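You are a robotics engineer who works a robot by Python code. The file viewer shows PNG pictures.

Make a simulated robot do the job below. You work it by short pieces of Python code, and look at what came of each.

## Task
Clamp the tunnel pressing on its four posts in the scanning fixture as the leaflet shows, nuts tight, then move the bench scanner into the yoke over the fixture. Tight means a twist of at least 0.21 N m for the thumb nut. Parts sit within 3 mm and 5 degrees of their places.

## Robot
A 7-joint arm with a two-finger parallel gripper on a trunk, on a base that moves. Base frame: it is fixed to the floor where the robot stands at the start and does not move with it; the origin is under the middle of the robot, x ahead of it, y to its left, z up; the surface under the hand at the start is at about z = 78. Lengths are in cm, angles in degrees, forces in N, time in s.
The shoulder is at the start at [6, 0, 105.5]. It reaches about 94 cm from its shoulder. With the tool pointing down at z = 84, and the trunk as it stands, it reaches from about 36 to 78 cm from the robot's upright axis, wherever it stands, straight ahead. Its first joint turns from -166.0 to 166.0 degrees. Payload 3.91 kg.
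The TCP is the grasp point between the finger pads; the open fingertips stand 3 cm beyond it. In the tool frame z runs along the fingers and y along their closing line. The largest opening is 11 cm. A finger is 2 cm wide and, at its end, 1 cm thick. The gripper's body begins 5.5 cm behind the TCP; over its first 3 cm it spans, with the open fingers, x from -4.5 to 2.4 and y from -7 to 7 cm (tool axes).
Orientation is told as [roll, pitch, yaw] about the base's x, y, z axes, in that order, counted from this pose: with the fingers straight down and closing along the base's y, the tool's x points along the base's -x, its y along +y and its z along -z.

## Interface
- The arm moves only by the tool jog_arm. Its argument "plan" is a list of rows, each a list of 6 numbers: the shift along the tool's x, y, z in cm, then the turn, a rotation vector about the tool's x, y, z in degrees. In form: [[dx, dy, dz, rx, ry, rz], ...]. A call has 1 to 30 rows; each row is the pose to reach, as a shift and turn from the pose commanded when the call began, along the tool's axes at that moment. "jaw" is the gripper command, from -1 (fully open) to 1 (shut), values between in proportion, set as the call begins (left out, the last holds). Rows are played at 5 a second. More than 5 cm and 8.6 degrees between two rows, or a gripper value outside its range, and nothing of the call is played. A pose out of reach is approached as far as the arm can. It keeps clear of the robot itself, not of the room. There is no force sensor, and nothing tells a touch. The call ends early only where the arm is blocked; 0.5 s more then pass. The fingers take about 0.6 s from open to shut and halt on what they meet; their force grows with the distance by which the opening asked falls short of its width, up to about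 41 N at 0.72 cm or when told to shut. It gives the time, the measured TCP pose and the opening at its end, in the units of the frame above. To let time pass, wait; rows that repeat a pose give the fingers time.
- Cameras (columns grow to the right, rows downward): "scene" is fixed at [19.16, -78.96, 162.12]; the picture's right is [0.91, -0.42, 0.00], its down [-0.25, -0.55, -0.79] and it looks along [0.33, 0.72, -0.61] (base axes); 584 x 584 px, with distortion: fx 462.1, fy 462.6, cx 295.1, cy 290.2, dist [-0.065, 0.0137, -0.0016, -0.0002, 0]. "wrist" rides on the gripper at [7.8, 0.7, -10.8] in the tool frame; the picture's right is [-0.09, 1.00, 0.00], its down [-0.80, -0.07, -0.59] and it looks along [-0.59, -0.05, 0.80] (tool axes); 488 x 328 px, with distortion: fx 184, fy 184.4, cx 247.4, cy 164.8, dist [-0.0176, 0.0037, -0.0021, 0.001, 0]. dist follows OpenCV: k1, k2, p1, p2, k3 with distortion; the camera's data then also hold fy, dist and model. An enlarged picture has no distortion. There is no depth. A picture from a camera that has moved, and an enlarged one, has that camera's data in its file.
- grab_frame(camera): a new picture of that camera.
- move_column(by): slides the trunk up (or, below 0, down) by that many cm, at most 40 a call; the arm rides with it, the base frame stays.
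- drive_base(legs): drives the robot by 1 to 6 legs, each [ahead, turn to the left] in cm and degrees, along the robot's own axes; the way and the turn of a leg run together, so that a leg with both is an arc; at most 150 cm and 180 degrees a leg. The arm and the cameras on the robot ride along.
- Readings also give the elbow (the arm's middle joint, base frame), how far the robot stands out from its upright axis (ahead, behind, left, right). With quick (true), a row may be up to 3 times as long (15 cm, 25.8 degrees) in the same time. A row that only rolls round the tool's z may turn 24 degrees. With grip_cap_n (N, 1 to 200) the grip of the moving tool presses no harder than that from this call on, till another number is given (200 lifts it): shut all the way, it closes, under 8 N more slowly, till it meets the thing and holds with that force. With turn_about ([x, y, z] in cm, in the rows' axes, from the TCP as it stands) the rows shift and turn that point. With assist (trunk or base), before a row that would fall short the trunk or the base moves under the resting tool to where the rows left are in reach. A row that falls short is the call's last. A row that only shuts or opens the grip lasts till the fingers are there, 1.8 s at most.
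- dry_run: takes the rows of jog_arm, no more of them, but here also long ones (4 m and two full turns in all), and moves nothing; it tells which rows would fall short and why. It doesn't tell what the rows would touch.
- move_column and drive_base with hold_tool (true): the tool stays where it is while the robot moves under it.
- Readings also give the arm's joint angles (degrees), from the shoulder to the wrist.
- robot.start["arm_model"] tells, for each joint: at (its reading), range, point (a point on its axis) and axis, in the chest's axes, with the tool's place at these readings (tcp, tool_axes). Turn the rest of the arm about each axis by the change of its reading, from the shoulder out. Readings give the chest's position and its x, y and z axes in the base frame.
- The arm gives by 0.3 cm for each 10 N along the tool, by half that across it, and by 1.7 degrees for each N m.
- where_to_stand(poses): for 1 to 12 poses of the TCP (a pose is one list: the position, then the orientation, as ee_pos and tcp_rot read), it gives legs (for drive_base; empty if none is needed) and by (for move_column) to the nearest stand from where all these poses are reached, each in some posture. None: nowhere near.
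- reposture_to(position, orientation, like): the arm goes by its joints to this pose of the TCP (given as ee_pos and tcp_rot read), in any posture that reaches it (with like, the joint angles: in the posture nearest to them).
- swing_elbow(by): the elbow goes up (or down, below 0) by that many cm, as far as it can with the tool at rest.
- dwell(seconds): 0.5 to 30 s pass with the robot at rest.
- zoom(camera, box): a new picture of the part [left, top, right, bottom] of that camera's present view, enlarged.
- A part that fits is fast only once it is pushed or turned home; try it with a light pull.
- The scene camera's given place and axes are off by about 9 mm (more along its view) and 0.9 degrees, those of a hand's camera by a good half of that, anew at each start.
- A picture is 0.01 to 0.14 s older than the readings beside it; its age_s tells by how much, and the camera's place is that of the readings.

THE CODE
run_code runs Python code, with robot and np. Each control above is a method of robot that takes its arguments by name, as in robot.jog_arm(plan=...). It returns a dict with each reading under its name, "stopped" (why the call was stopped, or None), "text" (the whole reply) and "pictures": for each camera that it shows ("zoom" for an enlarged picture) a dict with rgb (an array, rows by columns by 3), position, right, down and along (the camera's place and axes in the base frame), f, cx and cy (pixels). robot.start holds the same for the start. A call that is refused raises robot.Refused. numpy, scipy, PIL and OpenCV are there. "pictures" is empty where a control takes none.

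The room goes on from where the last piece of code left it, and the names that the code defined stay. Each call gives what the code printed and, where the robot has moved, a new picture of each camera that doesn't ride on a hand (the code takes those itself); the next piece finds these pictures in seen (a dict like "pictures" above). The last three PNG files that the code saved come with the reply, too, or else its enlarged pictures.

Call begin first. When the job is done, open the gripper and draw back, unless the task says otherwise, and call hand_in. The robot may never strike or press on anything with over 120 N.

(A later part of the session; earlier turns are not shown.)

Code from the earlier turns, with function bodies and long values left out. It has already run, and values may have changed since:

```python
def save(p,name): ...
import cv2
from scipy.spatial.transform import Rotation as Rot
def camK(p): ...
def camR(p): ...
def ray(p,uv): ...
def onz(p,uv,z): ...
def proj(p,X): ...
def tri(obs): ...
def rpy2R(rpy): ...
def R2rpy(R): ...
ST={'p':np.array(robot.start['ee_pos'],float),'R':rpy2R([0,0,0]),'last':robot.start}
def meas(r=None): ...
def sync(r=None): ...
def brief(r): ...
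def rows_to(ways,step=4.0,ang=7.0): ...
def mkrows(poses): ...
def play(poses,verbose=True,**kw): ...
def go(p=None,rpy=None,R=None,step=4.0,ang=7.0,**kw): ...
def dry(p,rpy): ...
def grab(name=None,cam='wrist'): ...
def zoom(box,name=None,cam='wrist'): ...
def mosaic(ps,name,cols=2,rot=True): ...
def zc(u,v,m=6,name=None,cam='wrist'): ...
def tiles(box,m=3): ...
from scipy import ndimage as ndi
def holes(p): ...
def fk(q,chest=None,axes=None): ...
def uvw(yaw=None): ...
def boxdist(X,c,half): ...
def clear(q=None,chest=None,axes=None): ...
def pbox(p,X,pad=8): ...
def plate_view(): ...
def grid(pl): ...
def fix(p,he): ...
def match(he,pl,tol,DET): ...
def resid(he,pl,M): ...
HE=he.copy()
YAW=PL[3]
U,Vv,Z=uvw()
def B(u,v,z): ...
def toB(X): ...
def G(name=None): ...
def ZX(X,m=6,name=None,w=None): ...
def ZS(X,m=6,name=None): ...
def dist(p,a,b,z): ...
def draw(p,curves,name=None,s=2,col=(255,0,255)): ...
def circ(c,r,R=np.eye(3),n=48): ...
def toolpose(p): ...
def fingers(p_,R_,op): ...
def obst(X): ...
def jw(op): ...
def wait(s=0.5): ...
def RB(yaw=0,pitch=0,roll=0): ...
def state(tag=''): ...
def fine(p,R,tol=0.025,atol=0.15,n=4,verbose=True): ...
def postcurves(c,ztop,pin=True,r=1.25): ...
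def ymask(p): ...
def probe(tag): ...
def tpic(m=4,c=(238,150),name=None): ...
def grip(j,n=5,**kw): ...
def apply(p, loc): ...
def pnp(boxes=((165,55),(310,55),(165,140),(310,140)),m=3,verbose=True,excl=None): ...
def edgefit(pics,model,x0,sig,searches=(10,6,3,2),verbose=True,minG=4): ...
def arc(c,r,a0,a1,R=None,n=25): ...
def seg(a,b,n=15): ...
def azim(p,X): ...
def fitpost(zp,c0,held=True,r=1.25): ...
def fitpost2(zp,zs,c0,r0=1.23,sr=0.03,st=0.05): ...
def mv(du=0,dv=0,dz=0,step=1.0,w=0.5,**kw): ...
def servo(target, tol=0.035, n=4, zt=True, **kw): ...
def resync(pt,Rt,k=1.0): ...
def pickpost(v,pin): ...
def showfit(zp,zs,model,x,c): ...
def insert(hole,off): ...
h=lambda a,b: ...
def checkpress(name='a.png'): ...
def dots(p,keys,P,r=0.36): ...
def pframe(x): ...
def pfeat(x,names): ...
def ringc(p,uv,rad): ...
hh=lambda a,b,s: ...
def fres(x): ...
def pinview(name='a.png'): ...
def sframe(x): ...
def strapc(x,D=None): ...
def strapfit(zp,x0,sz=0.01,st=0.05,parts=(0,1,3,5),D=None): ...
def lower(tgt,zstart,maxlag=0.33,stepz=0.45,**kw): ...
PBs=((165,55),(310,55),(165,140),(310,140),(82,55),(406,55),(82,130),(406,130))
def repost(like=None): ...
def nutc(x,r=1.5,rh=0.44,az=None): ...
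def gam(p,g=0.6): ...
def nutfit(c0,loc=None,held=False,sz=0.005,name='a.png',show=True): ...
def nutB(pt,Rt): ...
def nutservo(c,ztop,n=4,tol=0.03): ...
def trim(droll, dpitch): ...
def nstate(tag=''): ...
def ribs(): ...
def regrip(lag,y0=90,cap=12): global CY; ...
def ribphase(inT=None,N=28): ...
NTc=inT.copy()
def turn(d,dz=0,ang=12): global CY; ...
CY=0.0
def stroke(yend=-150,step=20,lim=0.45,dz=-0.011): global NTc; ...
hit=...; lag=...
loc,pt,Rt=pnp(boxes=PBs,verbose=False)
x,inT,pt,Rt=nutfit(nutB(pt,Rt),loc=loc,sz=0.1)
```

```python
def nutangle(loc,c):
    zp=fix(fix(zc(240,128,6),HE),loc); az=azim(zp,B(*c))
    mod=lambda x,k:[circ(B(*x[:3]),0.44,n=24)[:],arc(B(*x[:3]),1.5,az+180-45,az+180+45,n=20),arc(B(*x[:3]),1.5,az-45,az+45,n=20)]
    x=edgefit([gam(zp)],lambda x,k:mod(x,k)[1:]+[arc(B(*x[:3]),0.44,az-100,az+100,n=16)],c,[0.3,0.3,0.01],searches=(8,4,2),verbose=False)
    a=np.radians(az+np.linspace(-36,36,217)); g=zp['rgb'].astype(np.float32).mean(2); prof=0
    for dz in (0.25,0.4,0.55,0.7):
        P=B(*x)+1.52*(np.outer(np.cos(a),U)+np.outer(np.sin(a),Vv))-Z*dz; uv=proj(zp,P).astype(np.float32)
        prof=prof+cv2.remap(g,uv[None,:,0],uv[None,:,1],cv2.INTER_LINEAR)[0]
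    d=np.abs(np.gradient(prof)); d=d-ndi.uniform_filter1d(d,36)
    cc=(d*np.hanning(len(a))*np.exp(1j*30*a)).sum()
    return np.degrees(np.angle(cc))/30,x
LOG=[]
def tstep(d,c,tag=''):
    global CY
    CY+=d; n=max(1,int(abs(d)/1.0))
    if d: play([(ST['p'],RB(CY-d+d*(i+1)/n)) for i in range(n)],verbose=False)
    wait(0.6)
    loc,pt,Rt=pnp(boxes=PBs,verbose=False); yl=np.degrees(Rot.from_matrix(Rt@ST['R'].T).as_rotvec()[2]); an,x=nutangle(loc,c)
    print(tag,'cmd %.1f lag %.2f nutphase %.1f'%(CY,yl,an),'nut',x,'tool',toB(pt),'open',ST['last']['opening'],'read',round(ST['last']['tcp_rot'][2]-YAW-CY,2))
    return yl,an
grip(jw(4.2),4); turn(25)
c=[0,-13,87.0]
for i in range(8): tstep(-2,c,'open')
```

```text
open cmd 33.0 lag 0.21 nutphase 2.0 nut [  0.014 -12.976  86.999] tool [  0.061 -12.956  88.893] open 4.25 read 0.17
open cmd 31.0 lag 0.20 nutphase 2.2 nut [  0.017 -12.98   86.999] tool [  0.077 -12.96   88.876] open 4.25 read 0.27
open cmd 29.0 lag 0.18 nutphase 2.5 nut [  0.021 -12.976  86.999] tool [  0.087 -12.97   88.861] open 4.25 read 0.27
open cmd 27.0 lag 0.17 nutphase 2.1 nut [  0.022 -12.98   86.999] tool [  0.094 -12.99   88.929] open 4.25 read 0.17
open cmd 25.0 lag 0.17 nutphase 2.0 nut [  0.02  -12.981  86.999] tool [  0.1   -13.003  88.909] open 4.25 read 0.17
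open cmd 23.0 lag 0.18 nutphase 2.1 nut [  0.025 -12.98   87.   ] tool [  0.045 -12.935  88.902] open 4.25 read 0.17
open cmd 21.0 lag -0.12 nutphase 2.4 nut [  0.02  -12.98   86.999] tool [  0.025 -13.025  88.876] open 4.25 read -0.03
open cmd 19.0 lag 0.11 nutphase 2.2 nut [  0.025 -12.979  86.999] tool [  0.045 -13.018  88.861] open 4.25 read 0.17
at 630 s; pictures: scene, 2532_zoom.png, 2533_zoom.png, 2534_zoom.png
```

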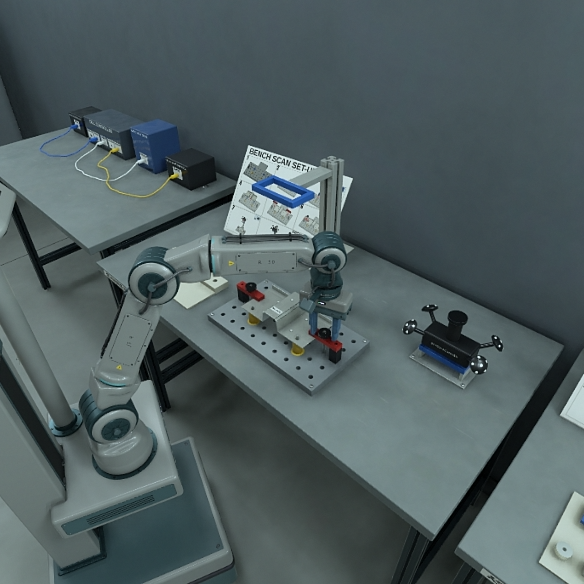

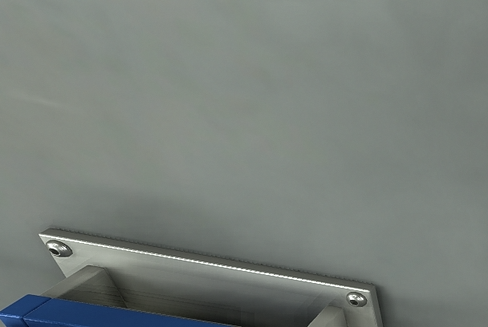

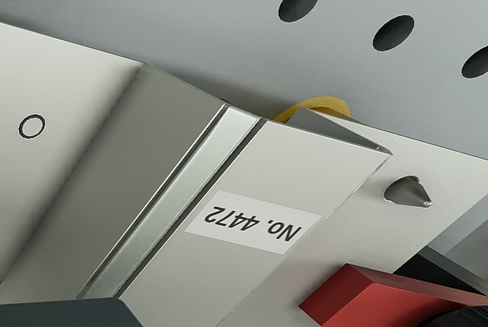

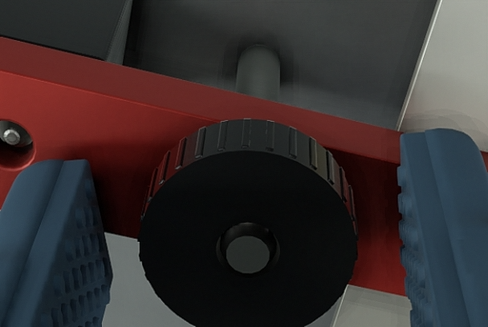

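```python
mv(du=0.04); grip(1,6,grip_cap_n=32); wait(); tstep(0,c,'gripped')
for i in range(14):
    yl,an=tstep(-2,c)
    if yl>0.75: break
```

```text
gripped cmd 19.0 lag 0.11 nutphase 2.2 nut [  0.016 -12.985  86.999] tool [  0.141 -13.001  88.846] open 2.89 read 0.17
 cmd 17.0 lag 0.06 nutphase 0.1 nut [  0.018 -12.988  86.998] tool [  0.143 -13.009  88.844] open 2.89 read 0.07
 cmd 15.0 lag 0.03 nutphase -2.0 nut [  0.018 -12.986  86.999] tool [  0.141 -13.01   88.85 ] open 2.89 read -0.03
 cmd 13.0 lag 0.02 nutphase -4.0 nut [  0.021 -12.986  86.999] tool [  0.142 -13.015  88.852] open 2.89 read 0.07
 cmd 11.0 lag 0.08 nutphase -5.8 nut [  0.029 -12.984  86.999] tool [  0.152 -13.017  88.851] open 2.89 read 0.07
 cmd 9.0 lag 0.10 nutphase 4.2 nut [  0.018 -12.989  87.   ] tool [  0.137 -13.027  88.852] open 2.89 read 0.07
 cmd 7.0 lag 0.06 nutphase 2.1 nut [  0.018 -12.992  86.999] tool [  0.135 -13.034  88.852] open 2.89 read -0.03
 cmd 5.0 lag -0.00 nutphase 0.0 nut [  0.023 -12.989  86.999] tool [  0.143 -13.035  88.848] open 2.89 read 0.07
 cmd 3.0 lag 0.08 nutphase -1.9 nut [  0.023 -12.99   86.998] tool [  0.144 -13.04   88.845] open 2.89 read 0.07
 cmd 1.0 lag -0.09 nutphase -3.9 nut [  0.026 -12.981  86.998] tool [  0.145 -13.034  88.846] open 2.89 read -0.13
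 cmd -1.0 lag 0.12 nutphase -6.0 nut [  0.026 -12.991  86.998] tool [  0.141 -13.049  88.852] open 2.89 read 0.07
 cmd -3.0 lag 0.00 nutphase 4.0 nut [  0.026 -12.985  86.998] tool [  0.144 -13.046  88.845] open 2.89 read -0.03
 cmd -5.0 lag 0.15 nutphase 2.1 nut [  0.015 -12.992  86.999] tool [  0.129 -13.058  88.847] open 2.89 read 0.17
 cmd -7.0 lag 0.16 nutphase 0.3 nut [  0.023 -12.986  86.998] tool [  0.14  -13.056  88.84 ] open 2.89 read 0.17
 cmd -9.0 lag 0.11 nutphase -1.7 nut [  0.021 -12.991  86.998] tool [  0.136 -13.068  88.839] open 2.89 read 0.17
at 651 s; pictures: scene, 2701_zoom.png, 2702_zoom.png, 2703_zoom.png
```

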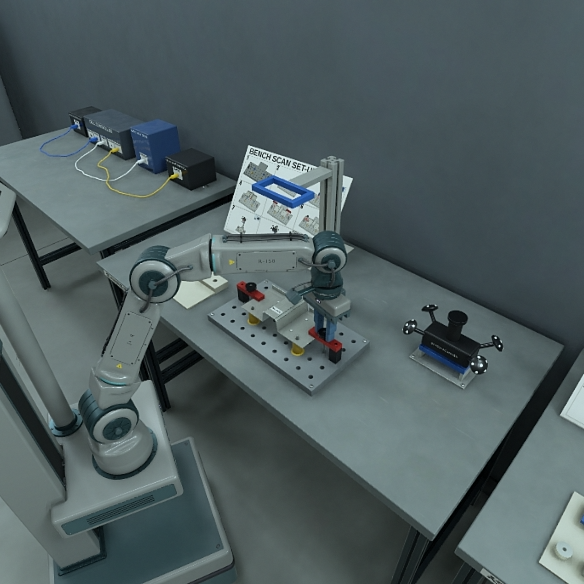

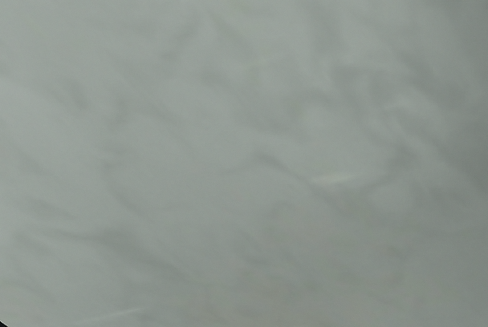

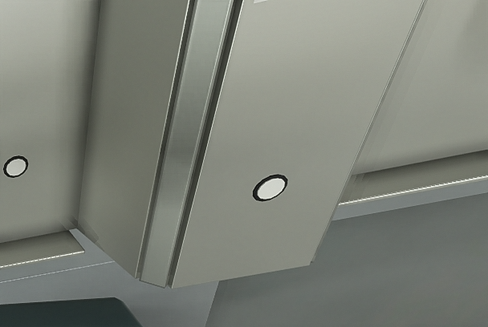

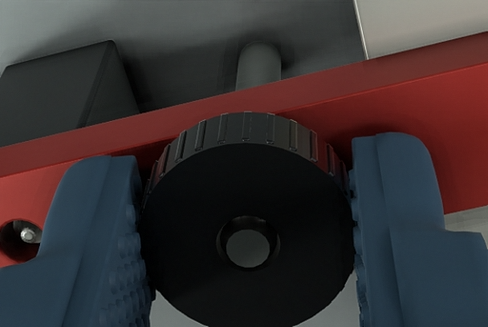

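```python
prev=an
for i in range(20):
    yl,an=tstep(-3,c)
    dn=(an-prev+3+6)%12-6; prev=an
    if yl>0.7 or abs(dn)>1.2: break
G('a.png');
```

```text
cmd -12.0 lag 0.00 nutphase -5.0 nut [  0.026 -12.987  86.998] tool [  0.138 -13.068  88.842] open 2.89 read -0.03
 cmd -15.0 lag 0.21 nutphase 4.1 nut [  0.033 -12.991  86.998] tool [  0.14  -13.075  88.845] open 2.89 read 0.17
 cmd -18.0 lag 0.24 nutphase 1.1 nut [  0.015 -12.996  86.999] tool [  0.12  -13.088  88.837] open 2.89 read 0.17
 cmd -21.0 lag 0.27 nutphase -1.8 nut [  0.015 -12.98   86.998] tool [  0.119 -13.075  88.833] open 2.89 read 0.27
 cmd -24.0 lag 0.34 nutphase -4.4 nut [  0.018 -12.981  86.998] tool [  0.117 -13.082  88.84 ] open 2.89 read 0.27
 cmd -27.0 lag 0.31 nutphase 4.4 nut [  0.002 -12.979  86.999] tool [  0.086 -13.081  88.844] open 2.89 read 0.07
 cmd -30.0 lag 0.37 nutphase 1.5 nut [  0.008 -12.971  86.999] tool [  0.088 -13.08   88.837] open 2.89 read 0.27
 cmd -33.0 lag 0.39 nutphase -1.4 nut [ -0.015 -12.933  86.997] tool [  0.083 -13.064  88.778] open 2.89 read 0.17
 cmd -36.0 lag 0.44 nutphase -4.5 nut [ -0.001 -12.98   86.997] tool [  0.077 -13.105  88.814] open 2.89 read 0.37
 cmd -39.0 lag 0.46 nutphase 4.6 nut [  0.006 -12.99   86.957] tool [  0.077 -13.111  88.788] open 2.89 read 0.27
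 cmd -42.0 lag 0.44 nutphase 1.3 nut [  0.008 -12.981  86.999] tool [  0.072 -13.105  88.833] open 2.89 read 0.37
 cmd -45.0 lag 0.29 nutphase -1.7 nut [  0.124 -12.92   87.   ] tool [  0.172 -13.039  88.866] open 2.89 read 0.37
 cmd -48.0 lag 0.57 nutphase -4.3 nut [ -0.011 -12.971  86.998] tool [  0.04  -13.103  88.819] open 2.89 read 0.47
 cmd -51.0 lag 0.49 nutphase 4.7 nut [  0.002 -12.969  86.999] tool [  0.047 -13.102  88.827] open 2.89 read 0.47
 cmd -54.0 lag 0.45 nutphase 1.7 nut [  0.016 -12.972  86.999] tool [  0.059 -13.11   88.822] open 2.89 read 0.37
 cmd -57.0 lag 0.50 nutphase -1.1 nut [  0.009 -12.991  87.   ] tool [  0.04  -13.124  88.841] open 2.89 read 0.47
 cmd -60.0 lag 0.42 nutphase -3.9 nut [ -0.004 -12.992  86.999] tool [  0.017 -13.127  88.823] open 2.89 read 0.47
 cmd -63.0 lag 0.24 nutphase 5.3 nut [  0.013 -13.     87.   ] tool [  0.026 -13.15   88.836] open 2.89 read 0.37
 cmd -66.0 lag 0.40 nutphase 2.7 nut [  0.009 -12.981  87.   ] tool [  0.014 -13.136  88.829] open 2.89 read 0.37
 cmd -69.0 lag 0.44 nutphase -0.2 nut [  0.006 -12.982  86.999] tool [  0.005 -13.14   88.828] open 2.89 read 0.57
at 679 s; pictures: scene, a.png
```

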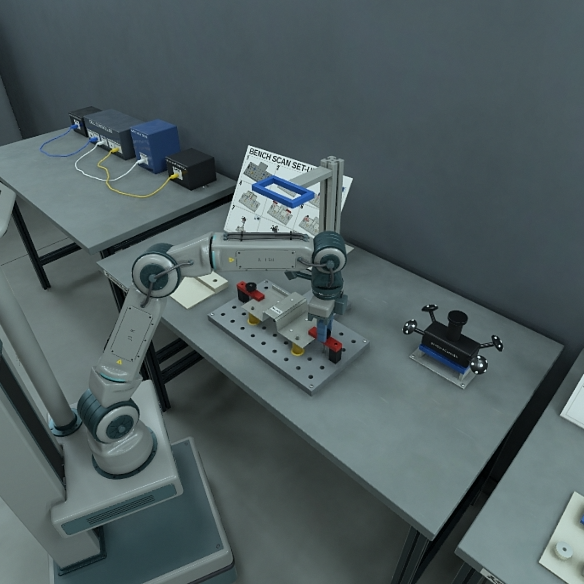

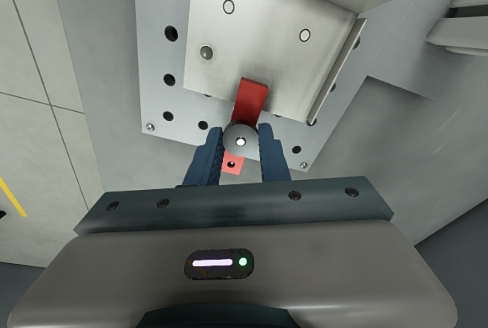

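```python
y1,_=tstep(0,c,'held'); q1=ST['last']['joint angles']
grip(jw(4.2),5); y2,_=tstep(0,c,'open'); print('spring',round(y1-y2,2),'deg ->',round((y1-y2)/1.7,2),'Nm',q1,ST['last']['joint angles'])
zs=ZS(B(0,-10,85),6,'a.png')
```

```text
held cmd -69.0 lag 0.37 nutphase -0.3 nut [  0.005 -12.981  87.   ] tool [  0.003 -13.138  88.829] open 2.89 read 0.47
open cmd -69.0 lag -0.08 nutphase -0.4 nut [  0.002 -13.002  86.999] tool [ -0.04  -13.217  88.858] open 4.18 read -0.03
spring 0.45 deg -> 0.26 Nm [-18.9, 26.8, -45.5, 71.4, 18.8, 89.4, 23.3] [-18.9, 26.8, -45.6, 71.5, 18.8, 89.2, 23.6]
at 682 s; pictures: scene, a.png
```

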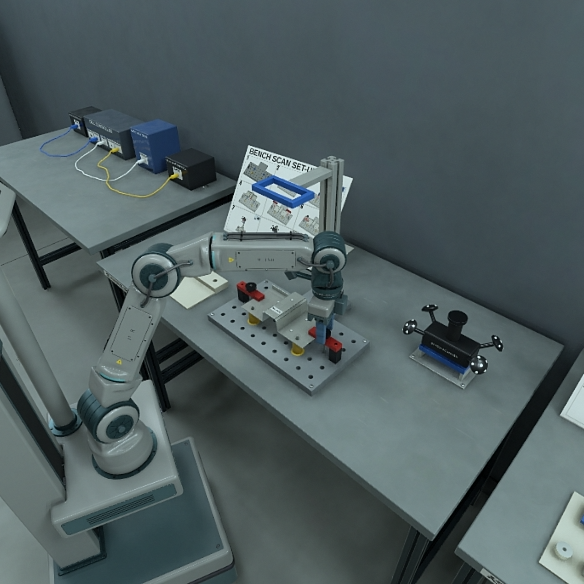

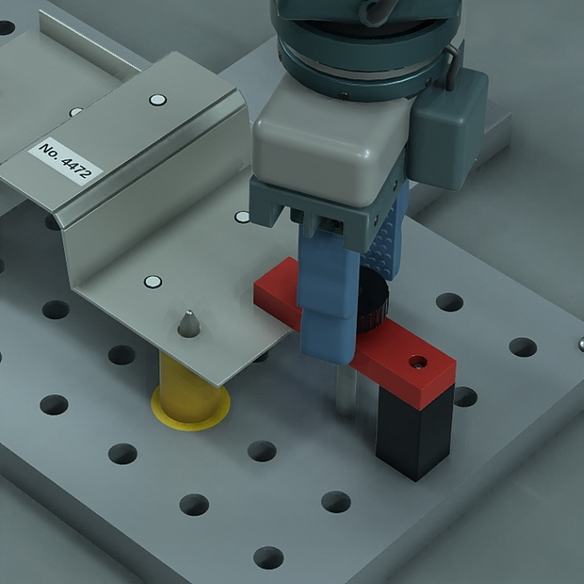

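```python
turn(95,ang=15); 
for i in range(3): yl,an=tstep(-2,c,'open')
grip(1,6,grip_cap_n=34); wait(); yl,prev=tstep(0,c,'gripped'); tot=0
for i in range(20):
    yl,an=tstep(-3,c)
    dn=(an-prev+3+6)%12-6; prev=an; tot+=3-dn
    if yl>0.8 or (i>0 and abs(dn)>1.5): break
print('nut turned',tot)
y1,_=tstep(0,c,'held'); grip(jw(4.2),5); y2,_=tstep(0,c,'open'); print('spring',round(y1-y2,2),'deg ->',round((y1-y2)/1.7,2),'Nm')
G('a.png');
```

```text
open cmd 24.0 lag 0.15 nutphase -0.4 nut [  0.013 -12.986  86.998] tool [  0.123 -13.032  88.9  ] open 4.18 read 0.17
open cmd 22.0 lag 0.15 nutphase -0.5 nut [  0.009 -12.983  86.998] tool [  0.14  -13.034  88.87 ] open 4.18 read 0.17
open cmd 20.0 lag 0.14 nutphase -0.7 nut [  0.011 -12.984  86.997] tool [  0.11  -13.003  88.924] open 4.18 read 0.17
gripped cmd 20.0 lag 0.14 nutphase -0.7 nut [  0.011 -12.985  86.997] tool [  0.121 -13.01   88.917] open 2.88 read 0.17
 cmd 17.0 lag 0.43 nutphase -3.5 nut [  0.01  -12.989  86.997] tool [  0.118 -13.02   88.918] open 2.88 read 0.37
 cmd 14.0 lag 0.06 nutphase 5.3 nut [  0.018 -12.986  86.996] tool [  0.129 -13.022  88.919] open 2.91 read 0.07
 cmd 11.0 lag 0.49 nutphase 4.3 nut [  0.024 -12.984  86.979] tool [  0.152 -13.016  88.925] open 2.9 read 0.37
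nut turned 7.025530722784131
held cmd 11.0 lag 0.41 nutphase 4.1 nut [  0.027 -12.987  86.977] tool [  0.154 -13.019  88.925] open 2.9 read 0.37
open cmd 11.0 lag -0.09 nutphase 4.3 nut [  0.017 -12.986  86.996] tool [  0.161 -13.018  88.913] open 4.15 read -0.03
spring 0.5 deg -> 0.29 Nm
at 699 s; pictures: scene, a.png
```

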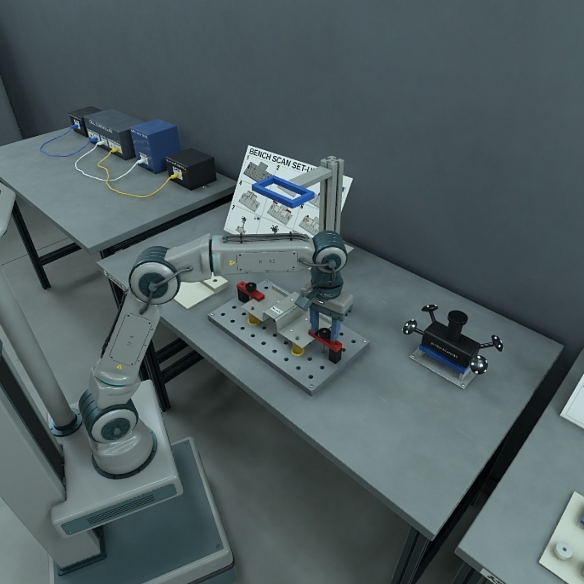

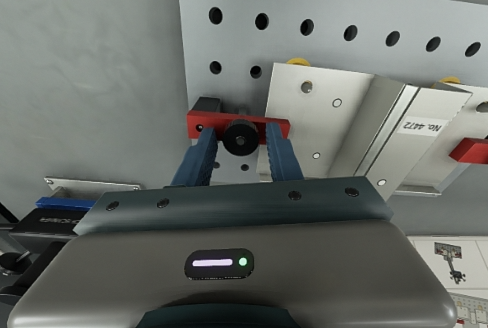

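```python
def tighten(c,n=14,d=3,cap=200,lim=0.85):
    grip(1,6,grip_cap_n=cap); wait(); yl,prev=tstep(0,c,'gripped'); tot=0; slips=0
    for i in range(n):
        yl,an=tstep(-d,c)
        dn=(an-prev+d+6)%12-6; prev=an; tot+=d-dn
        slips=slips+1 if dn>d*0.6 else 0
        if yl>lim or slips>=3: break
    print('nut turned',round(tot,1))
    y1,_=tstep(0,c,'held'); grip(jw(4.2),5); y2,_=tstep(0,c,'open'); print('spring',round(y1-y2,2),'deg ->',round((y1-y2)/1.7,2),'Nm')
    G('a.png')
tighten(c)
```

```text
gripped cmd 11.0 lag -0.09 nutphase 4.3 nut [  0.015 -12.985  86.997] tool [  0.162 -13.018  88.914] open 2.92 read -0.03
 cmd 8.0 lag 0.19 nutphase 1.5 nut [  0.028 -12.988  86.976] tool [  0.161 -13.026  88.912] open 2.92 read 0.17
 cmd 5.0 lag 0.33 nutphase -1.0 nut [  0.034 -12.983  86.977] tool [  0.159 -13.03   88.913] open 2.92 read 0.27
 cmd 2.0 lag 0.10 nutphase -3.0 nut [  0.029 -12.992  86.966] tool [  0.114 -13.049  88.904] open 2.92 read 0.07
 cmd -1.0 lag 0.48 nutphase -4.1 nut [  0.017 -13.001  86.996] tool [  0.123 -13.065  88.909] open 2.91 read 0.47
 cmd -4.0 lag 0.31 nutphase -4.9 nut [  0.02  -12.989  86.97 ] tool [  0.118 -13.054  88.898] open 2.91 read 0.27
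 cmd -7.0 lag 0.46 nutphase -5.7 nut [  0.009 -12.974  86.997] tool [  0.092 -13.043  88.897] open 2.84 read 0.47
nut turned 9.9
held cmd -7.0 lag 0.40 nutphase -5.7 nut [  0.007 -12.976  86.997] tool [  0.092 -13.045  88.891] open 2.84 read 0.37
open cmd -7.0 lag -0.11 nutphase -5.8 nut [  0.01  -12.988  86.997] tool [  0.1   -13.056  88.889] open 4.27 read -0.13
spring 0.5 deg -> 0.3 Nm
at 713 s; pictures: scene, a.png
```

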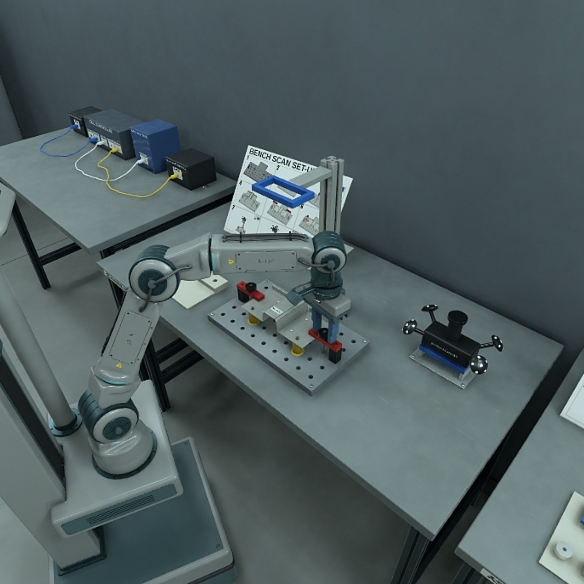

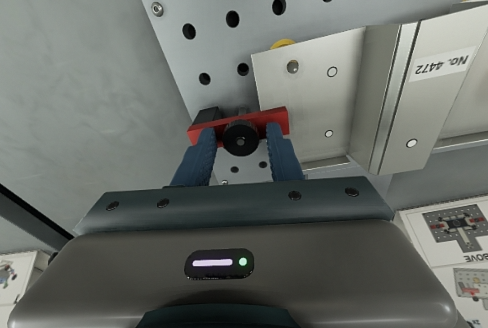

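```python
grip(1,6,grip_cap_n=200); wait()
loc,pt,Rt=pnp(boxes=PBs,verbose=False); z0=toB(pt)[2]; zc0=toB(ST['p'])[2]; print(z0,zc0,ST['last']['opening'])
for i in range(9):
    mv(dz=0.1,w=0.6); loc,pt,Rt=pnp(boxes=PBs,verbose=False); dzt=toB(pt)[2]-z0; dzc=toB(ST['p'])[2]-zc0
    print('cmd +%.2f tool +%.3f  lag %.2f'%(dzc,dzt,dzc-dzt),ST['last']['opening'])
    if dzt>0.25: break
mv(dz=-(dzc-dzt)); grip(jw(4.2),5); wait(); loc,pt,Rt=pnp(boxes=PBs,verbose=False); print(toB(pt),toB(ST['p'])); print(nutangle(loc,c))
G('a.png');
```

```text
88.87941069503196 88.82352904534709 2.84
cmd +0.10 tool +0.005  lag 0.10 2.84
cmd +0.20 tool +0.004  lag 0.20 2.84
cmd +0.30 tool +-0.005  lag 0.30 2.84
cmd +0.40 tool +-0.001  lag 0.40 2.84
cmd +0.50 tool +-0.001  lag 0.50 2.84
cmd +0.60 tool +0.016  lag 0.58 2.84
cmd +0.70 tool +0.019  lag 0.68 2.84
cmd +0.80 tool +0.007  lag 0.79 2.84
cmd +0.90 tool +0.013  lag 0.89 2.84
[  0.108 -13.037  89.02 ] [  0.138 -13.062  88.837]
(np.float64(-5.378845985863098), array([  0.018, -12.976,  86.98 ]))
at 727 s; pictures: scene, a.png
```

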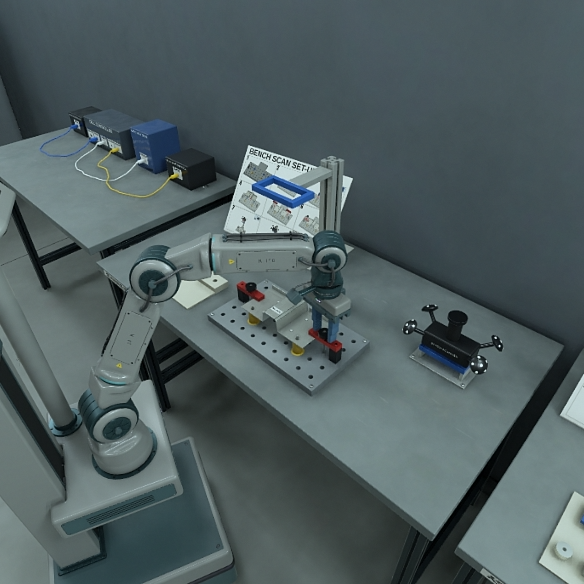

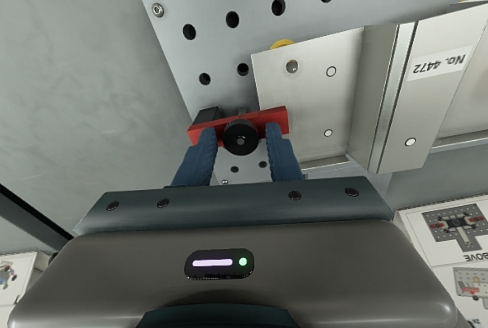

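```python
def tighten(c,n=14,d=3,cap=200,lim=0.75):
    grip(1,6,grip_cap_n=cap); wait(); yl,prev=tstep(0,c,'gripped'); tot=0; slips=0
    for i in range(n):
        yl,an=tstep(-d,c)
        dn=(an-prev+d+6)%12-6; prev=an; tot+=d-dn
        slips=slips+1 if dn>d*0.6 else 0
        if yl>lim or slips>=6: break
    print('nut turned',round(tot,1))
    y1,_=tstep(0,c,'held'); grip(jw(4.2),5); y2,_=tstep(0,c,'open'); print('spring',round(y1-y2,2),'deg ->',round((y1-y2)/1.7,2),'Nm')
    G('a.png')
tighten(c,n=12,d=2)
```

```text
gripped cmd -7.0 lag -0.20 nutphase -5.4 nut [  0.034 -12.98   86.949] tool [  0.11  -13.046  89.017] open 2.86 read -0.23
 cmd -9.0 lag 0.20 nutphase -5.9 nut [  0.03  -13.002  86.965] tool [  0.122 -13.078  89.029] open 2.86 read 0.07
 cmd -11.0 lag 0.37 nutphase -6.0 nut [  0.024 -12.98   86.969] tool [  0.118 -13.056  89.011] open 2.83 read 0.37
 cmd -13.0 lag 0.24 nutphase 5.9 nut [  0.025 -12.981  86.974] tool [  0.105 -13.058  89.015] open 2.82 read 0.27
 cmd -15.0 lag 0.31 nutphase 5.2 nut [  0.014 -12.972  86.997] tool [  0.095 -13.055  89.009] open 2.82 read 0.27
 cmd -17.0 lag 0.19 nutphase 4.0 nut [  0.018 -12.999  86.978] tool [  0.085 -13.082  89.004] open 2.82 read 0.17
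 cmd -19.0 lag 0.30 nutphase 2.9 nut [  0.021 -12.995  86.975] tool [  0.095 -13.081  89.   ] open 2.82 read 0.27
 cmd -21.0 lag 0.26 nutphase 1.1 nut [  0.015 -12.992  86.996] tool [  0.091 -13.084  89.007] open 2.82 read 0.27
 cmd -23.0 lag 0.40 nutphase -0.9 nut [  0.022 -12.982  86.968] tool [  0.085 -13.065  89.   ] open 2.82 read 0.37
 cmd -25.0 lag 0.42 nutphase -2.6 nut [  0.008 -12.985  86.951] tool [  0.064 -13.068  88.982] open 2.82 read 0.27
 cmd -27.0 lag 0.44 nutphase -4.3 nut [ -0.014 -12.943  86.998] tool [  0.062 -13.046  88.99 ] open 2.82 read 0.27
 cmd -29.0 lag 0.69 nutphase -5.8 nut [  0.    -12.906  87.001] tool [  0.061 -12.993  89.027] open 2.82 read 0.37
 cmd -31.0 lag 0.57 nutphase 4.2 nut [ -0.001 -12.957  86.998] tool [  0.066 -13.063  88.992] open 2.82 read 0.47
nut turned 14.5
held cmd -31.0 lag 0.39 nutphase 3.8 nut [  0.    -12.964  86.999] tool [  0.065 -13.069  88.999] open 2.82 read 0.37
open cmd -31.0 lag -0.15 nutphase 4.1 nut [  0.002 -12.971  86.998] tool [  0.082 -13.074  88.881] open 4.23 read -0.23
spring 0.54 deg -> 0.32 Nm
at 748 s; pictures: scene, a.png
```

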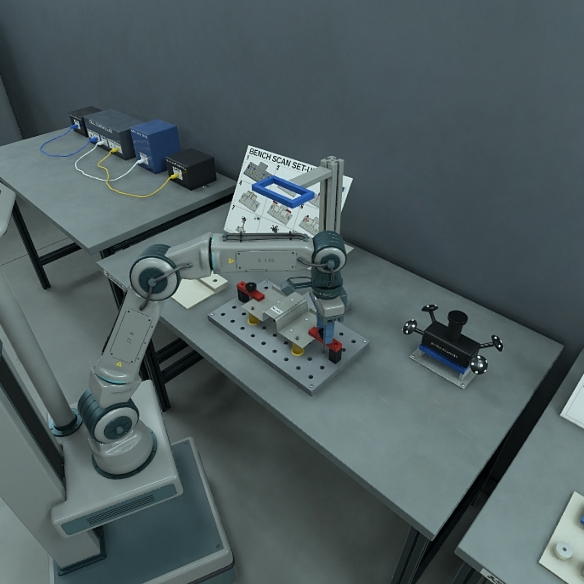

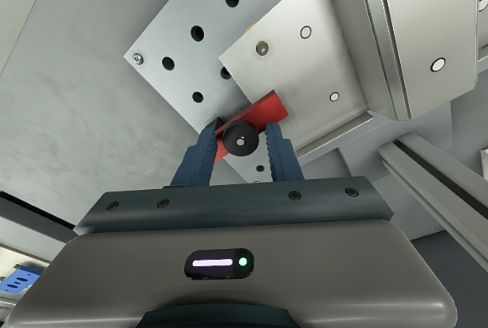

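```python
turn(62,ang=15); tstep(-2,c,'open')
tighten(c,n=15,d=3)
```

```text
open cmd 29.0 lag 0.01 nutphase 3.8 nut [  0.017 -12.978  86.973] tool [  0.134 -12.978  88.913] open 4.23 read 0.07
gripped cmd 29.0 lag 0.02 nutphase 3.9 nut [  0.022 -12.98   86.973] tool [  0.139 -12.98   88.915] open 2.82 read 0.07
 cmd 26.0 lag 0.36 nutphase 1.3 nut [  0.008 -12.981  86.997] tool [  0.136 -12.983  88.918] open 2.82 read 0.37
 cmd 23.0 lag 0.44 nutphase -1.9 nut [  0.009 -12.984  86.996] tool [  0.137 -12.992  88.919] open 2.82 read 0.47
 cmd 20.0 lag 0.59 nutphase -4.7 nut [  0.015 -12.983  86.996] tool [  0.149 -12.995  88.913] open 2.82 read 0.57
 cmd 17.0 lag 0.54 nutphase 4.4 nut [  0.023 -12.983  86.971] tool [  0.147 -13.004  88.908] open 2.82 read 0.57
 cmd 14.0 lag 0.59 nutphase 1.6 nut [  0.017 -12.983  86.996] tool [  0.151 -13.007  88.912] open 2.82 read 0.57
 cmd 11.0 lag 0.60 nutphase -1.5 nut [  0.007 -12.987  86.997] tool [  0.14  -13.019  88.916] open 2.82 read 0.57
 cmd 8.0 lag 0.66 nutphase -4.1 nut [  0.012 -12.987  86.997] tool [  0.147 -13.024  88.915] open 2.82 read 0.67
 cmd 5.0 lag 0.38 nutphase 5.5 nut [  0.014 -12.986  86.996] tool [  0.139 -13.033  88.915] open 2.82 read 0.37
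 cmd 2.0 lag 0.59 nutphase 2.6 nut [  0.025 -12.995  86.966] tool [  0.137 -13.048  88.902] open 2.86 read 0.57
 cmd -1.0 lag 0.40 nutphase -0.3 nut [  0.023 -12.989  86.974] tool [  0.135 -13.047  88.908] open 2.86 read 0.27
 cmd -4.0 lag 0.67 nutphase -2.9 nut [  0.01  -12.999  86.997] tool [  0.127 -13.066  88.913] open 2.86 read 0.67
 cmd -7.0 lag 0.82 nutphase -5.5 nut [  0.015 -12.989  86.973] tool [  0.124 -13.058  88.896] open 2.86 read 0.77
nut turned 33.3
held cmd -7.0 lag 0.56 nutphase -5.7 nut [  0.021 -12.977  86.973] tool [  0.13  -13.042  88.896] open 2.86 read 0.57
open cmd -7.0 lag 0.01 nutphase -5.8 nut [  0.011 -12.971  86.995] tool [  0.131 -13.044  88.887] open 4.23 read -0.03
spring 0.54 deg -> 0.32 Nm
at 774 s; pictures: scene, a.png
```

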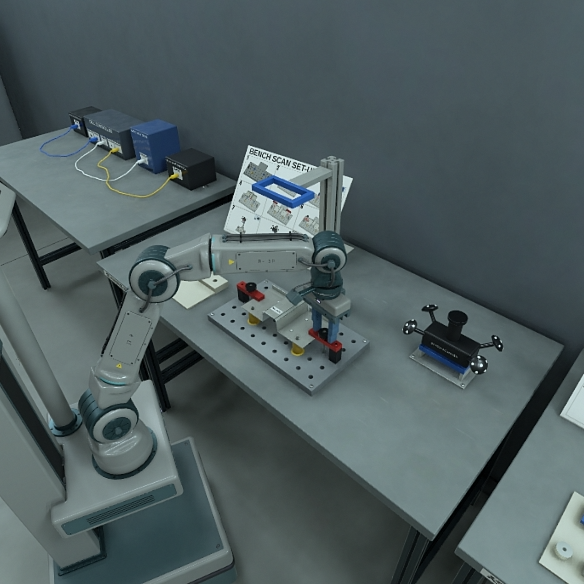

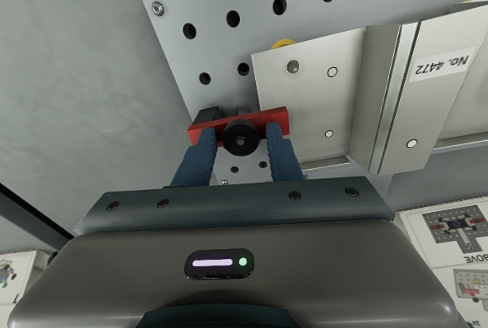

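```python
mv(dz=2.2,step=1,w=0); state()
go(B(-12,-15,91.1),R=RB(0),step=3,verbose=False); state(); go(B(-12,13,91.5),R=RB(30),step=3,verbose=False); state(); print(ST['last']['joint angles'])
go(B(0,13,91.2),step=2,verbose=False); wait(); state(); CY=30.0
NT=np.array([0.1,0.058,1.88]); c=[0,13,87.0]
loc,pt,Rt=nutservo([0,13.0],89.3,n=2,tol=0.06)
mv(dz=-2.3,step=0.8); loc,pt,Rt=nutservo([0,13.0],87.0,n=2,tol=0.06)
x,inT,pt,Rt=nutfit([0,13,87.0],loc=loc,sz=0.05)
for i in range(3): tstep(-2,c,'open')
```

```text
B [  0.191 -13.085  91.12 ] rot [-0.1   0.1  -7.03] open 4.23 lag [ 0.05 -0.02  0.08] clr 2.4
 B [-11.985 -15.004  91.12 ] rot [ 0.3  -0.1  -0.03] open 4.23 lag [ 0.02 -0.    0.02] clr 9.2
 B [-12.016  12.954  91.84 ] rot [ 0.    0.2  29.87] open 4.23 lag [-0.02 -0.05  0.34] clr 7.7
[-33.8, -9.7, -12.6, 104.6, -2.0, 85.0, -29.9]
 B [ 0.012 12.962 91.26 ] rot [ 0.3   0.   29.67] open 4.23 lag [ 0.01 -0.04  0.06] clr 4.4
  nut [-0.087 13.043 89.403] [ 0.292  0.04  29.807]
  nut [-0.007 12.994 89.282] [ 0.221  0.076 29.795]
  nut [ 0.029 13.035 87.01 ] [ 0.271  0.113 29.807]
fit [ 0.027 13.021 86.972] n 65 med 0.22
nut in tool [0.108 0.047 1.918]
open cmd 28.0 lag 0.19 nutphase -1.3 nut [ 0.01  13.002 86.997] tool [ 0.162 13.017 88.872] open 4.23 read 0.17
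open cmd 26.0 lag 0.20 nutphase -1.1 nut [ 0.009 13.017 86.998] tool [ 0.171 13.05  88.863] open 4.23 read 0.17
open cmd 24.0 lag 0.18 nutphase -1.2 nut [ 0.008 12.997 86.996] tool [ 0.191 13.038 88.831] open 4.23 read 0.27
at 787 s; pictures: scene, a.png
```

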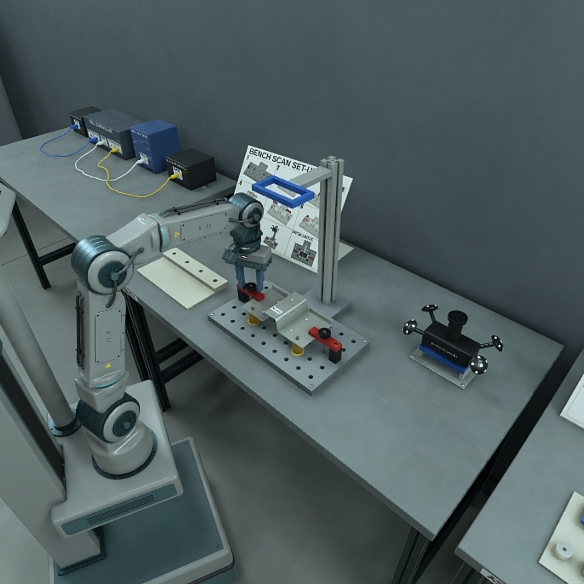

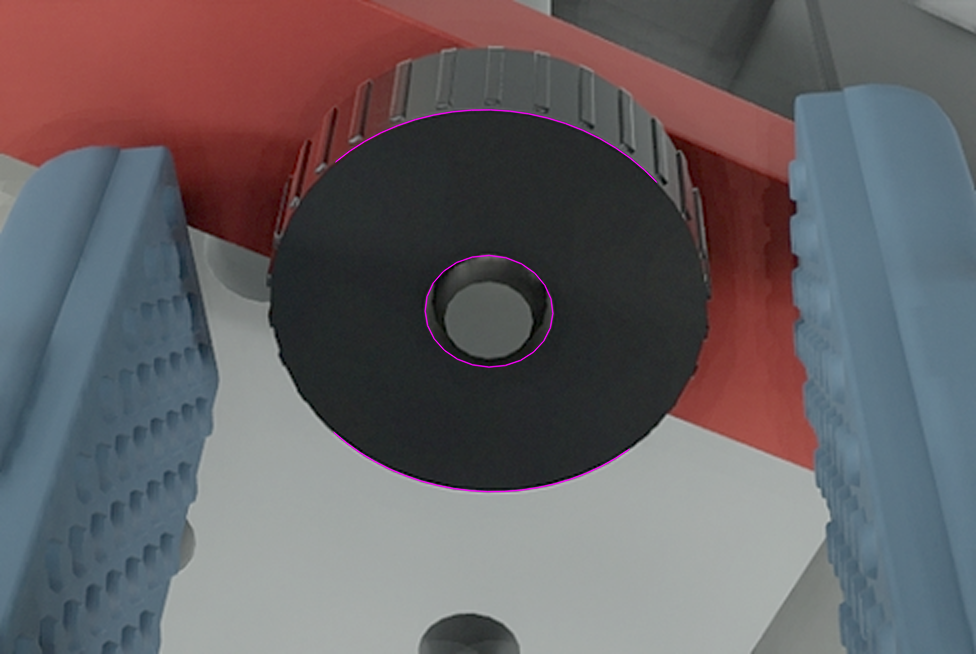

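```python
mv(du=-0.05); tighten(c,n=28,d=4)
```

```text
gripped cmd 24.0 lag 0.20 nutphase -1.2 nut [ 0.023 13.016 86.999] tool [ 0.138 12.999 88.927] open 2.89 read 0.17
 cmd 20.0 lag 0.27 nutphase -5.2 nut [ 0.017 13.01  86.997] tool [ 0.135 12.985 88.916] open 2.89 read 0.27
 cmd 16.0 lag 0.04 nutphase 2.5 nut [ 0.02  13.006 86.997] tool [ 0.141 12.971 88.914] open 2.89 read 0.07
 cmd 12.0 lag 0.12 nutphase -1.3 nut [ 0.022 13.015 86.999] tool [ 0.133 12.976 88.924] open 2.89 read 0.07
 cmd 8.0 lag -0.02 nutphase -5.3 nut [ 0.018 13.011 86.998] tool [ 0.131 12.964 88.912] open 2.89 read -0.03
 cmd 4.0 lag -0.08 nutphase 2.6 nut [ 0.018 13.008 86.997] tool [ 0.125 12.952 88.914] open 2.89 read -0.03
 cmd 0.0 lag 0.31 nutphase -1.0 nut [ 0.028 13.001 86.997] tool [ 0.133 12.937 88.913] open 2.89 read 0.27
 cmd -4.0 lag 0.34 nutphase -4.9 nut [ 0.018 13.003 86.997] tool [ 0.117 12.933 88.911] open 2.89 read 0.37
 cmd -8.0 lag -0.09 nutphase 2.4 nut [ 0.019 12.997 86.998] tool [ 0.11  12.918 88.915] open 2.89 read -0.13
 cmd -12.0 lag 0.17 nutphase -1.2 nut [ 0.027 12.994 86.997] tool [ 0.115 12.908 88.91 ] open 2.89 read 0.17
 cmd -16.0 lag 0.00 nutphase -5.3 nut [ 0.022 12.984 87.001] tool [ 0.087 12.895 88.938] open 2.89 read -0.03
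 cmd -20.0 lag 0.23 nutphase 2.8 nut [ 0.013 12.985 86.999] tool [ 0.084 12.886 88.912] open 2.89 read 0.27
 cmd -24.0 lag 0.28 nutphase -1.0 nut [ 0.017 12.99  86.997] tool [ 0.083 12.887 88.904] open 2.89 read 0.27
 cmd -28.0 lag 0.05 nutphase -5.2 nut [ 0.018 12.988 86.996] tool [ 0.076 12.879 88.9  ] open 2.89 read 0.07
 cmd -32.0 lag 0.10 nutphase 2.8 nut [ 0.014 12.987 86.997] tool [ 0.061 12.874 88.9  ] open 2.89 read 0.07
 cmd -36.0 lag 0.29 nutphase -1.2 nut [ 0.025 12.979 86.968] tool [ 0.061 12.87  88.889] open 2.89 read 0.27
 cmd -40.0 lag 0.39 nutphase -5.1 nut [ 0.008 12.99  86.997] tool [ 0.044 12.866 88.887] open 2.89 read 0.37
 cmd -44.0 lag 0.38 nutphase 2.8 nut [ 0.006 12.987 86.997] tool [ 0.03  12.862 88.893] open 2.89 read 0.37
 cmd -48.0 lag 0.35 nutphase -1.2 nut [ 0.004 12.99  86.997] tool [ 0.02  12.864 88.891] open 2.89 read 0.37
 cmd -52.0 lag 0.39 nutphase -5.2 nut [ 0.017 12.974 86.972] tool [ 0.024 12.856 88.888] open 2.89 read 0.37
 cmd -56.0 lag 0.31 nutphase 2.4 nut [ 0.007 12.986 86.997] tool [ 0.012 12.856 88.887] open 2.89 read 0.17
 cmd -60.0 lag 0.17 nutphase -1.6 nut [ 0.004 12.99  86.997] tool [-0.002 12.861 88.887] open 2.89 read 0.27
 cmd -64.0 lag 0.41 nutphase -5.3 nut [ 0.004 12.988 86.997] tool [-0.01  12.862 88.889] open 2.89 read 0.47
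 cmd -68.0 lag 0.47 nutphase 2.9 nut [ 0.003 12.989 86.998] tool [-0.022 12.866 88.89 ] open 2.89 read 0.47
 cmd -72.0 lag 0.41 nutphase -0.5 nut [ 0.003 12.992 86.998] tool [-0.025 12.86  88.888] open 2.89 read 0.27
 cmd -76.0 lag 0.45 nutphase -4.4 nut [ 0.008 12.987 86.997] tool [-0.028 12.856 88.887] open 2.89 read 0.47
 cmd -80.0 lag 0.14 nutphase 3.4 nut [ 0.002 12.988 86.998] tool [-0.044 12.86  88.886] open 2.89 read 0.27
 cmd -84.0 lag 0.30 nutphase -0.4 nut [ 0.009 12.999 86.997] tool [-0.045 12.878 88.882] open 2.89 read 0.17
 cmd -88.0 lag 0.28 nutphase -4.1 nut [ 0.02  12.993 86.996] tool [-0.041 12.878 88.882] open 2.89 read 0.17
nut turned 110.9
held cmd -88.0 lag 0.17 nutphase -4.1 nut [ 0.018 12.98  86.973] tool [-0.041 12.876 88.881] open 2.89 read 0.07
open cmd -88.0 lag 0.17 nutphase -4.3 nut [ 0.035 13.009 87.   ] tool [-0.013 12.91  88.883] open 4.17 read 0.07
spring 0.01 deg -> 0.0 Nm
at 839 s; pictures: scene, a.png
```

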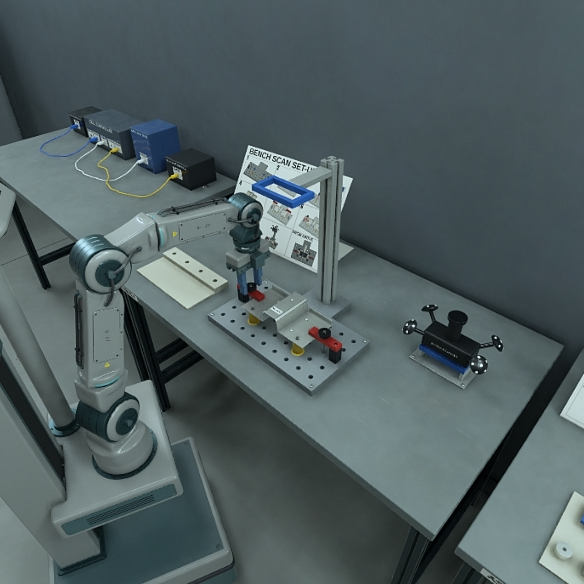

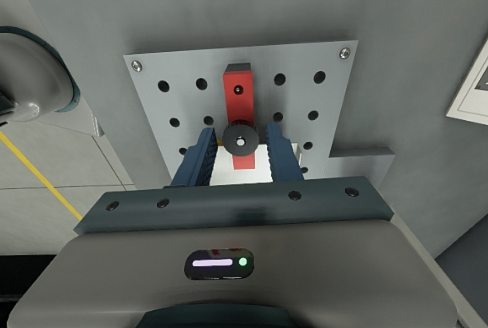

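```python
turn(122,ang=15); tstep(-2,c,'open')
tighten(c,n=30,d=3)
```

```text
open cmd 32.0 lag 0.13 nutphase -4.8 nut [ 0.006 13.007 86.997] tool [ 0.117 13.073 88.851] open 4.17 read 0.17
gripped cmd 32.0 lag 0.15 nutphase -4.8 nut [ 0.011 13.014 86.963] tool [ 0.12  13.005 88.83 ] open 2.87 read 0.17
 cmd 29.0 lag 0.25 nutphase 5.5 nut [ 0.    13.009 86.996] tool [ 0.144 13.012 88.833] open 2.88 read 0.27
 cmd 26.0 lag 0.28 nutphase 3.9 nut [ 0.003 13.011 86.997] tool [ 0.144 13.017 88.839] open 2.87 read 0.27
 cmd 23.0 lag 0.53 nutphase 3.0 nut [ 0.01  13.013 86.997] tool [ 0.146 13.013 88.841] open 2.87 read 0.57
 cmd 20.0 lag 0.54 nutphase 2.4 nut [ 0.004 13.013 86.997] tool [ 0.116 12.997 88.836] open 2.87 read 0.67
 cmd 17.0 lag 0.36 nutphase 2.2 nut [ 0.005 12.995 86.997] tool [ 0.119 12.965 88.831] open 2.86 read 0.27
 cmd 14.0 lag 0.01 nutphase 1.7 nut [ 0.018 13.006 86.997] tool [ 0.159 12.981 88.837] open 2.83 read 0.07
 cmd 11.0 lag 0.42 nutphase 1.0 nut [ 0.016 13.004 86.997] tool [ 0.142 12.969 88.838] open 2.82 read 0.57
 cmd 8.0 lag 0.43 nutphase -0.1 nut [ 0.011 13.017 86.995] tool [ 0.137 12.977 88.833] open 2.81 read 0.47
nut turned 7.3
held cmd 8.0 lag 0.30 nutphase -0.3 nut [ 0.007 13.013 86.996] tool [ 0.133 12.973 88.834] open 2.81 read 0.27
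open cmd 8.0 lag -0.21 nutphase -0.3 nut [ 0.014 13.009 86.995] tool [ 0.145 12.978 88.825] open 4.22 read -0.23
spring 0.51 deg -> 0.3 Nm
at 859 s; pictures: scene, a.png
```

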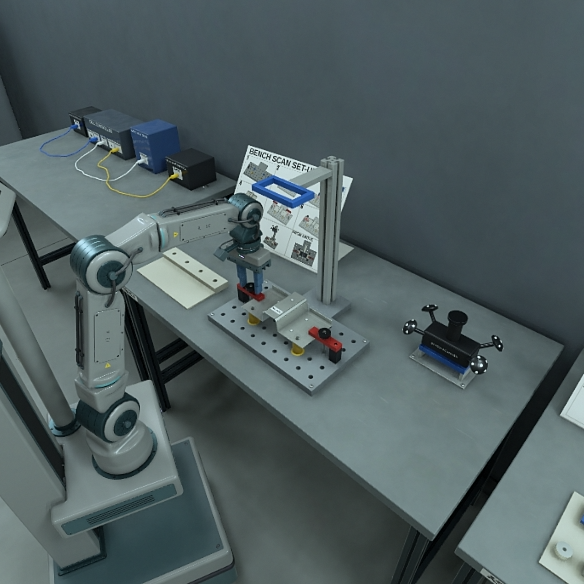

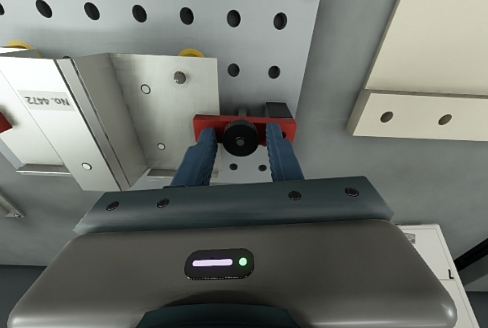

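```python
tighten(c,n=18,d=3)
```

```text
gripped cmd 8.0 lag -0.19 nutphase -0.8 nut [ 0.029 13.004 86.971] tool [ 0.092 12.958 88.893] open 2.84 read -0.13
 cmd 5.0 lag 0.57 nutphase -2.8 nut [ 0.022 13.008 86.968] tool [ 0.088 12.959 88.884] open 2.84 read 0.57
 cmd 2.0 lag 0.29 nutphase 5.8 nut [ 0.02  13.005 86.972] tool [ 0.083 12.952 88.888] open 2.84 read 0.27
 cmd -1.0 lag 0.46 nutphase 3.1 nut [ 0.01  13.003 86.996] tool [ 0.082 12.942 88.891] open 2.84 read 0.57
 cmd -4.0 lag 0.34 nutphase 0.3 nut [ 0.009 13.003 86.997] tool [ 0.081 12.939 88.892] open 2.84 read 0.37
 cmd -7.0 lag 0.60 nutphase -2.2 nut [ 0.005 13.005 86.997] tool [ 0.076 12.938 88.892] open 2.84 read 0.57
 cmd -10.0 lag 0.60 nutphase -5.1 nut [ 0.012 12.999 86.998] tool [ 0.086 12.927 88.892] open 2.84 read 0.57
 cmd -13.0 lag 0.59 nutphase 3.9 nut [ 0.014 12.999 86.997] tool [ 0.088 12.92  88.889] open 2.84 read 0.47
 cmd -16.0 lag 0.58 nutphase 1.2 nut [ 0.002 12.987 87.   ] tool [ 0.055 12.91  88.923] open 2.84 read 0.67
 cmd -19.0 lag 0.61 nutphase -1.5 nut [ 0.004 12.991 86.999] tool [ 0.067 12.905 88.902] open 2.84 read 0.67
 cmd -22.0 lag 0.39 nutphase -4.2 nut [ 0.011 12.995 86.997] tool [ 0.09  12.895 88.879] open 2.84 read 0.27
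 cmd -25.0 lag 0.66 nutphase 5.1 nut [ 0.008 12.994 86.997] tool [ 0.083 12.891 88.877] open 2.84 read 0.67
 cmd -28.0 lag 0.44 nutphase 2.4 nut [ 0.005 12.995 86.997] tool [ 0.076 12.885 88.877] open 2.82 read 0.47
 cmd -31.0 lag 0.64 nutphase -0.4 nut [ 0.005 12.992 86.995] tool [ 0.072 12.88  88.873] open 2.82 read 0.57
 cmd -34.0 lag 0.45 nutphase -3.3 nut [ 0.008 12.994 86.998] tool [ 0.072 12.875 88.869] open 2.82 read 0.47
 cmd -37.0 lag 0.57 nutphase -5.7 nut [ 0.011 12.995 86.997] tool [ 0.075 12.868 88.861] open 2.82 read 0.47
 cmd -40.0 lag 0.51 nutphase 4.3 nut [ 0.002 12.992 86.998] tool [ 0.045 12.876 88.866] open 2.83 read 0.47
 cmd -43.0 lag 0.52 nutphase 2.8 nut [ 0.007 12.978 86.962] tool [ 0.026 12.882 88.863] open 2.86 read 0.57
 cmd -46.0 lag 0.72 nutphase 1.6 nut [-0.001 12.993 86.996] tool [ 0.016 12.888 88.861] open 2.87 read 0.77
nut turned 45.6
held cmd -46.0 lag 0.59 nutphase 1.5 nut [-0.002 12.993 86.996] tool [ 0.014 12.889 88.863] open 2.87 read 0.67
open cmd -46.0 lag 0.08 nutphase 1.3 nut [ 0.01  12.991 86.996] tool [ 0.038 12.897 88.85 ] open 4.26 read -0.03
spring 0.51 deg -> 0.3 Nm
at 890 s; pictures: scene, a.png
```

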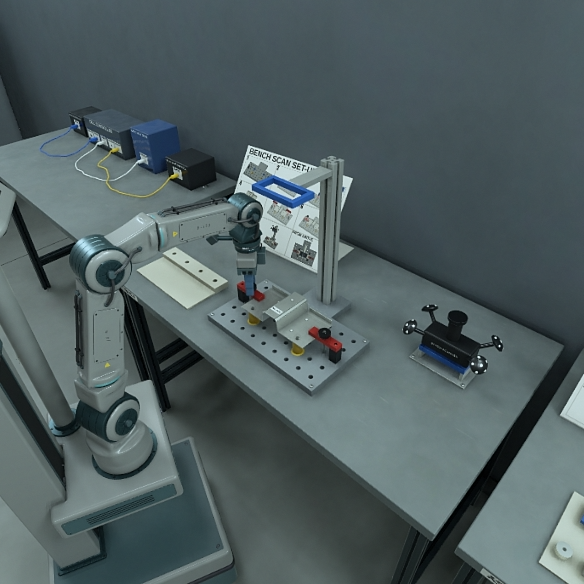

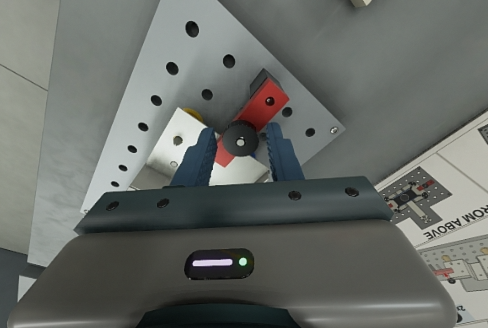

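```python
mv(dz=2.4,step=1,w=0); go(B(-14,13,91.5),R=RB(0),step=3,verbose=False); state()
go(B(-16,5,97),step=3,verbose=False); state()
r=robot.move_column(by=30,hold_tool=True); ST['last']=r; wait(); print(r['stopped'],brief(ST['last']),ST['last']['chest position']); state()
go(B(-15,-8,97),R=RB(0,-15),step=3,verbose=False); wait(); state()
go(B(-14,-25,102),R=RB(-10,-15),step=3,verbose=False); state()
go(B(2,-36,104),R=RB(0,-25),step=3,verbose=False); wait(); state(); print(brief(ST['last']))
ws1=G('a.png'); SC1=ZX(B(19,-36,86),2.6,w=ws1); draw(gam(SC1,0.7),[],'b.png'); ZS(B(0,0,84),4,'c.png');
```

```text
B [-13.89   13.034  91.52 ] rot [ 0.   -0.2  -0.03] open 4.26 lag [0.11 0.03 0.02] clr 9.2
 B [-16.048   4.916  97.1  ] rot [ 0.2   0.   -0.23] open 4.26 lag [-0.05 -0.08  0.1 ] clr 7.8
None t=899.7 pos=[36.11, 1.79, 96.99] rot=[0.0, 0.0, 21.4] open=4.26 q=[-36.7, 0.7, -33.9, 138.0, 0.7, 41.3, -19.2] stop=None [-0.04, 0.01, 103.23]
 B [-16.008   5.126  96.99 ] rot [ 0.    0.   -0.33] open 4.26 lag [-0.01  0.13 -0.01] clr 7.9
 B [-15.165  -8.074  96.95 ] rot [  0.1  -14.8   -0.03] open 4.26 lag [-0.17 -0.07 -0.05] clr 12.1
 B [-14.126 -25.023 102.03 ] rot [  0.1  -15.2   -9.93] open 4.26 lag [-0.13 -0.02  0.03] clr 16.1
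 B [  2.039 -35.836 103.91 ] rot [  0.1  -24.9    0.07] open 4.26 lag [ 0.04  0.16 -0.09] clr 11.7
t=905.6 pos=[68.04, -29.58, 103.91] rot=[0.1, -24.9, 21.8] open=4.26 q=[15.0, 46.2, -32.2, 63.5, 48.0, 67.7, -74.0] stop=None
at 906 s; pictures: scene, a.png, b.png, c.png
```

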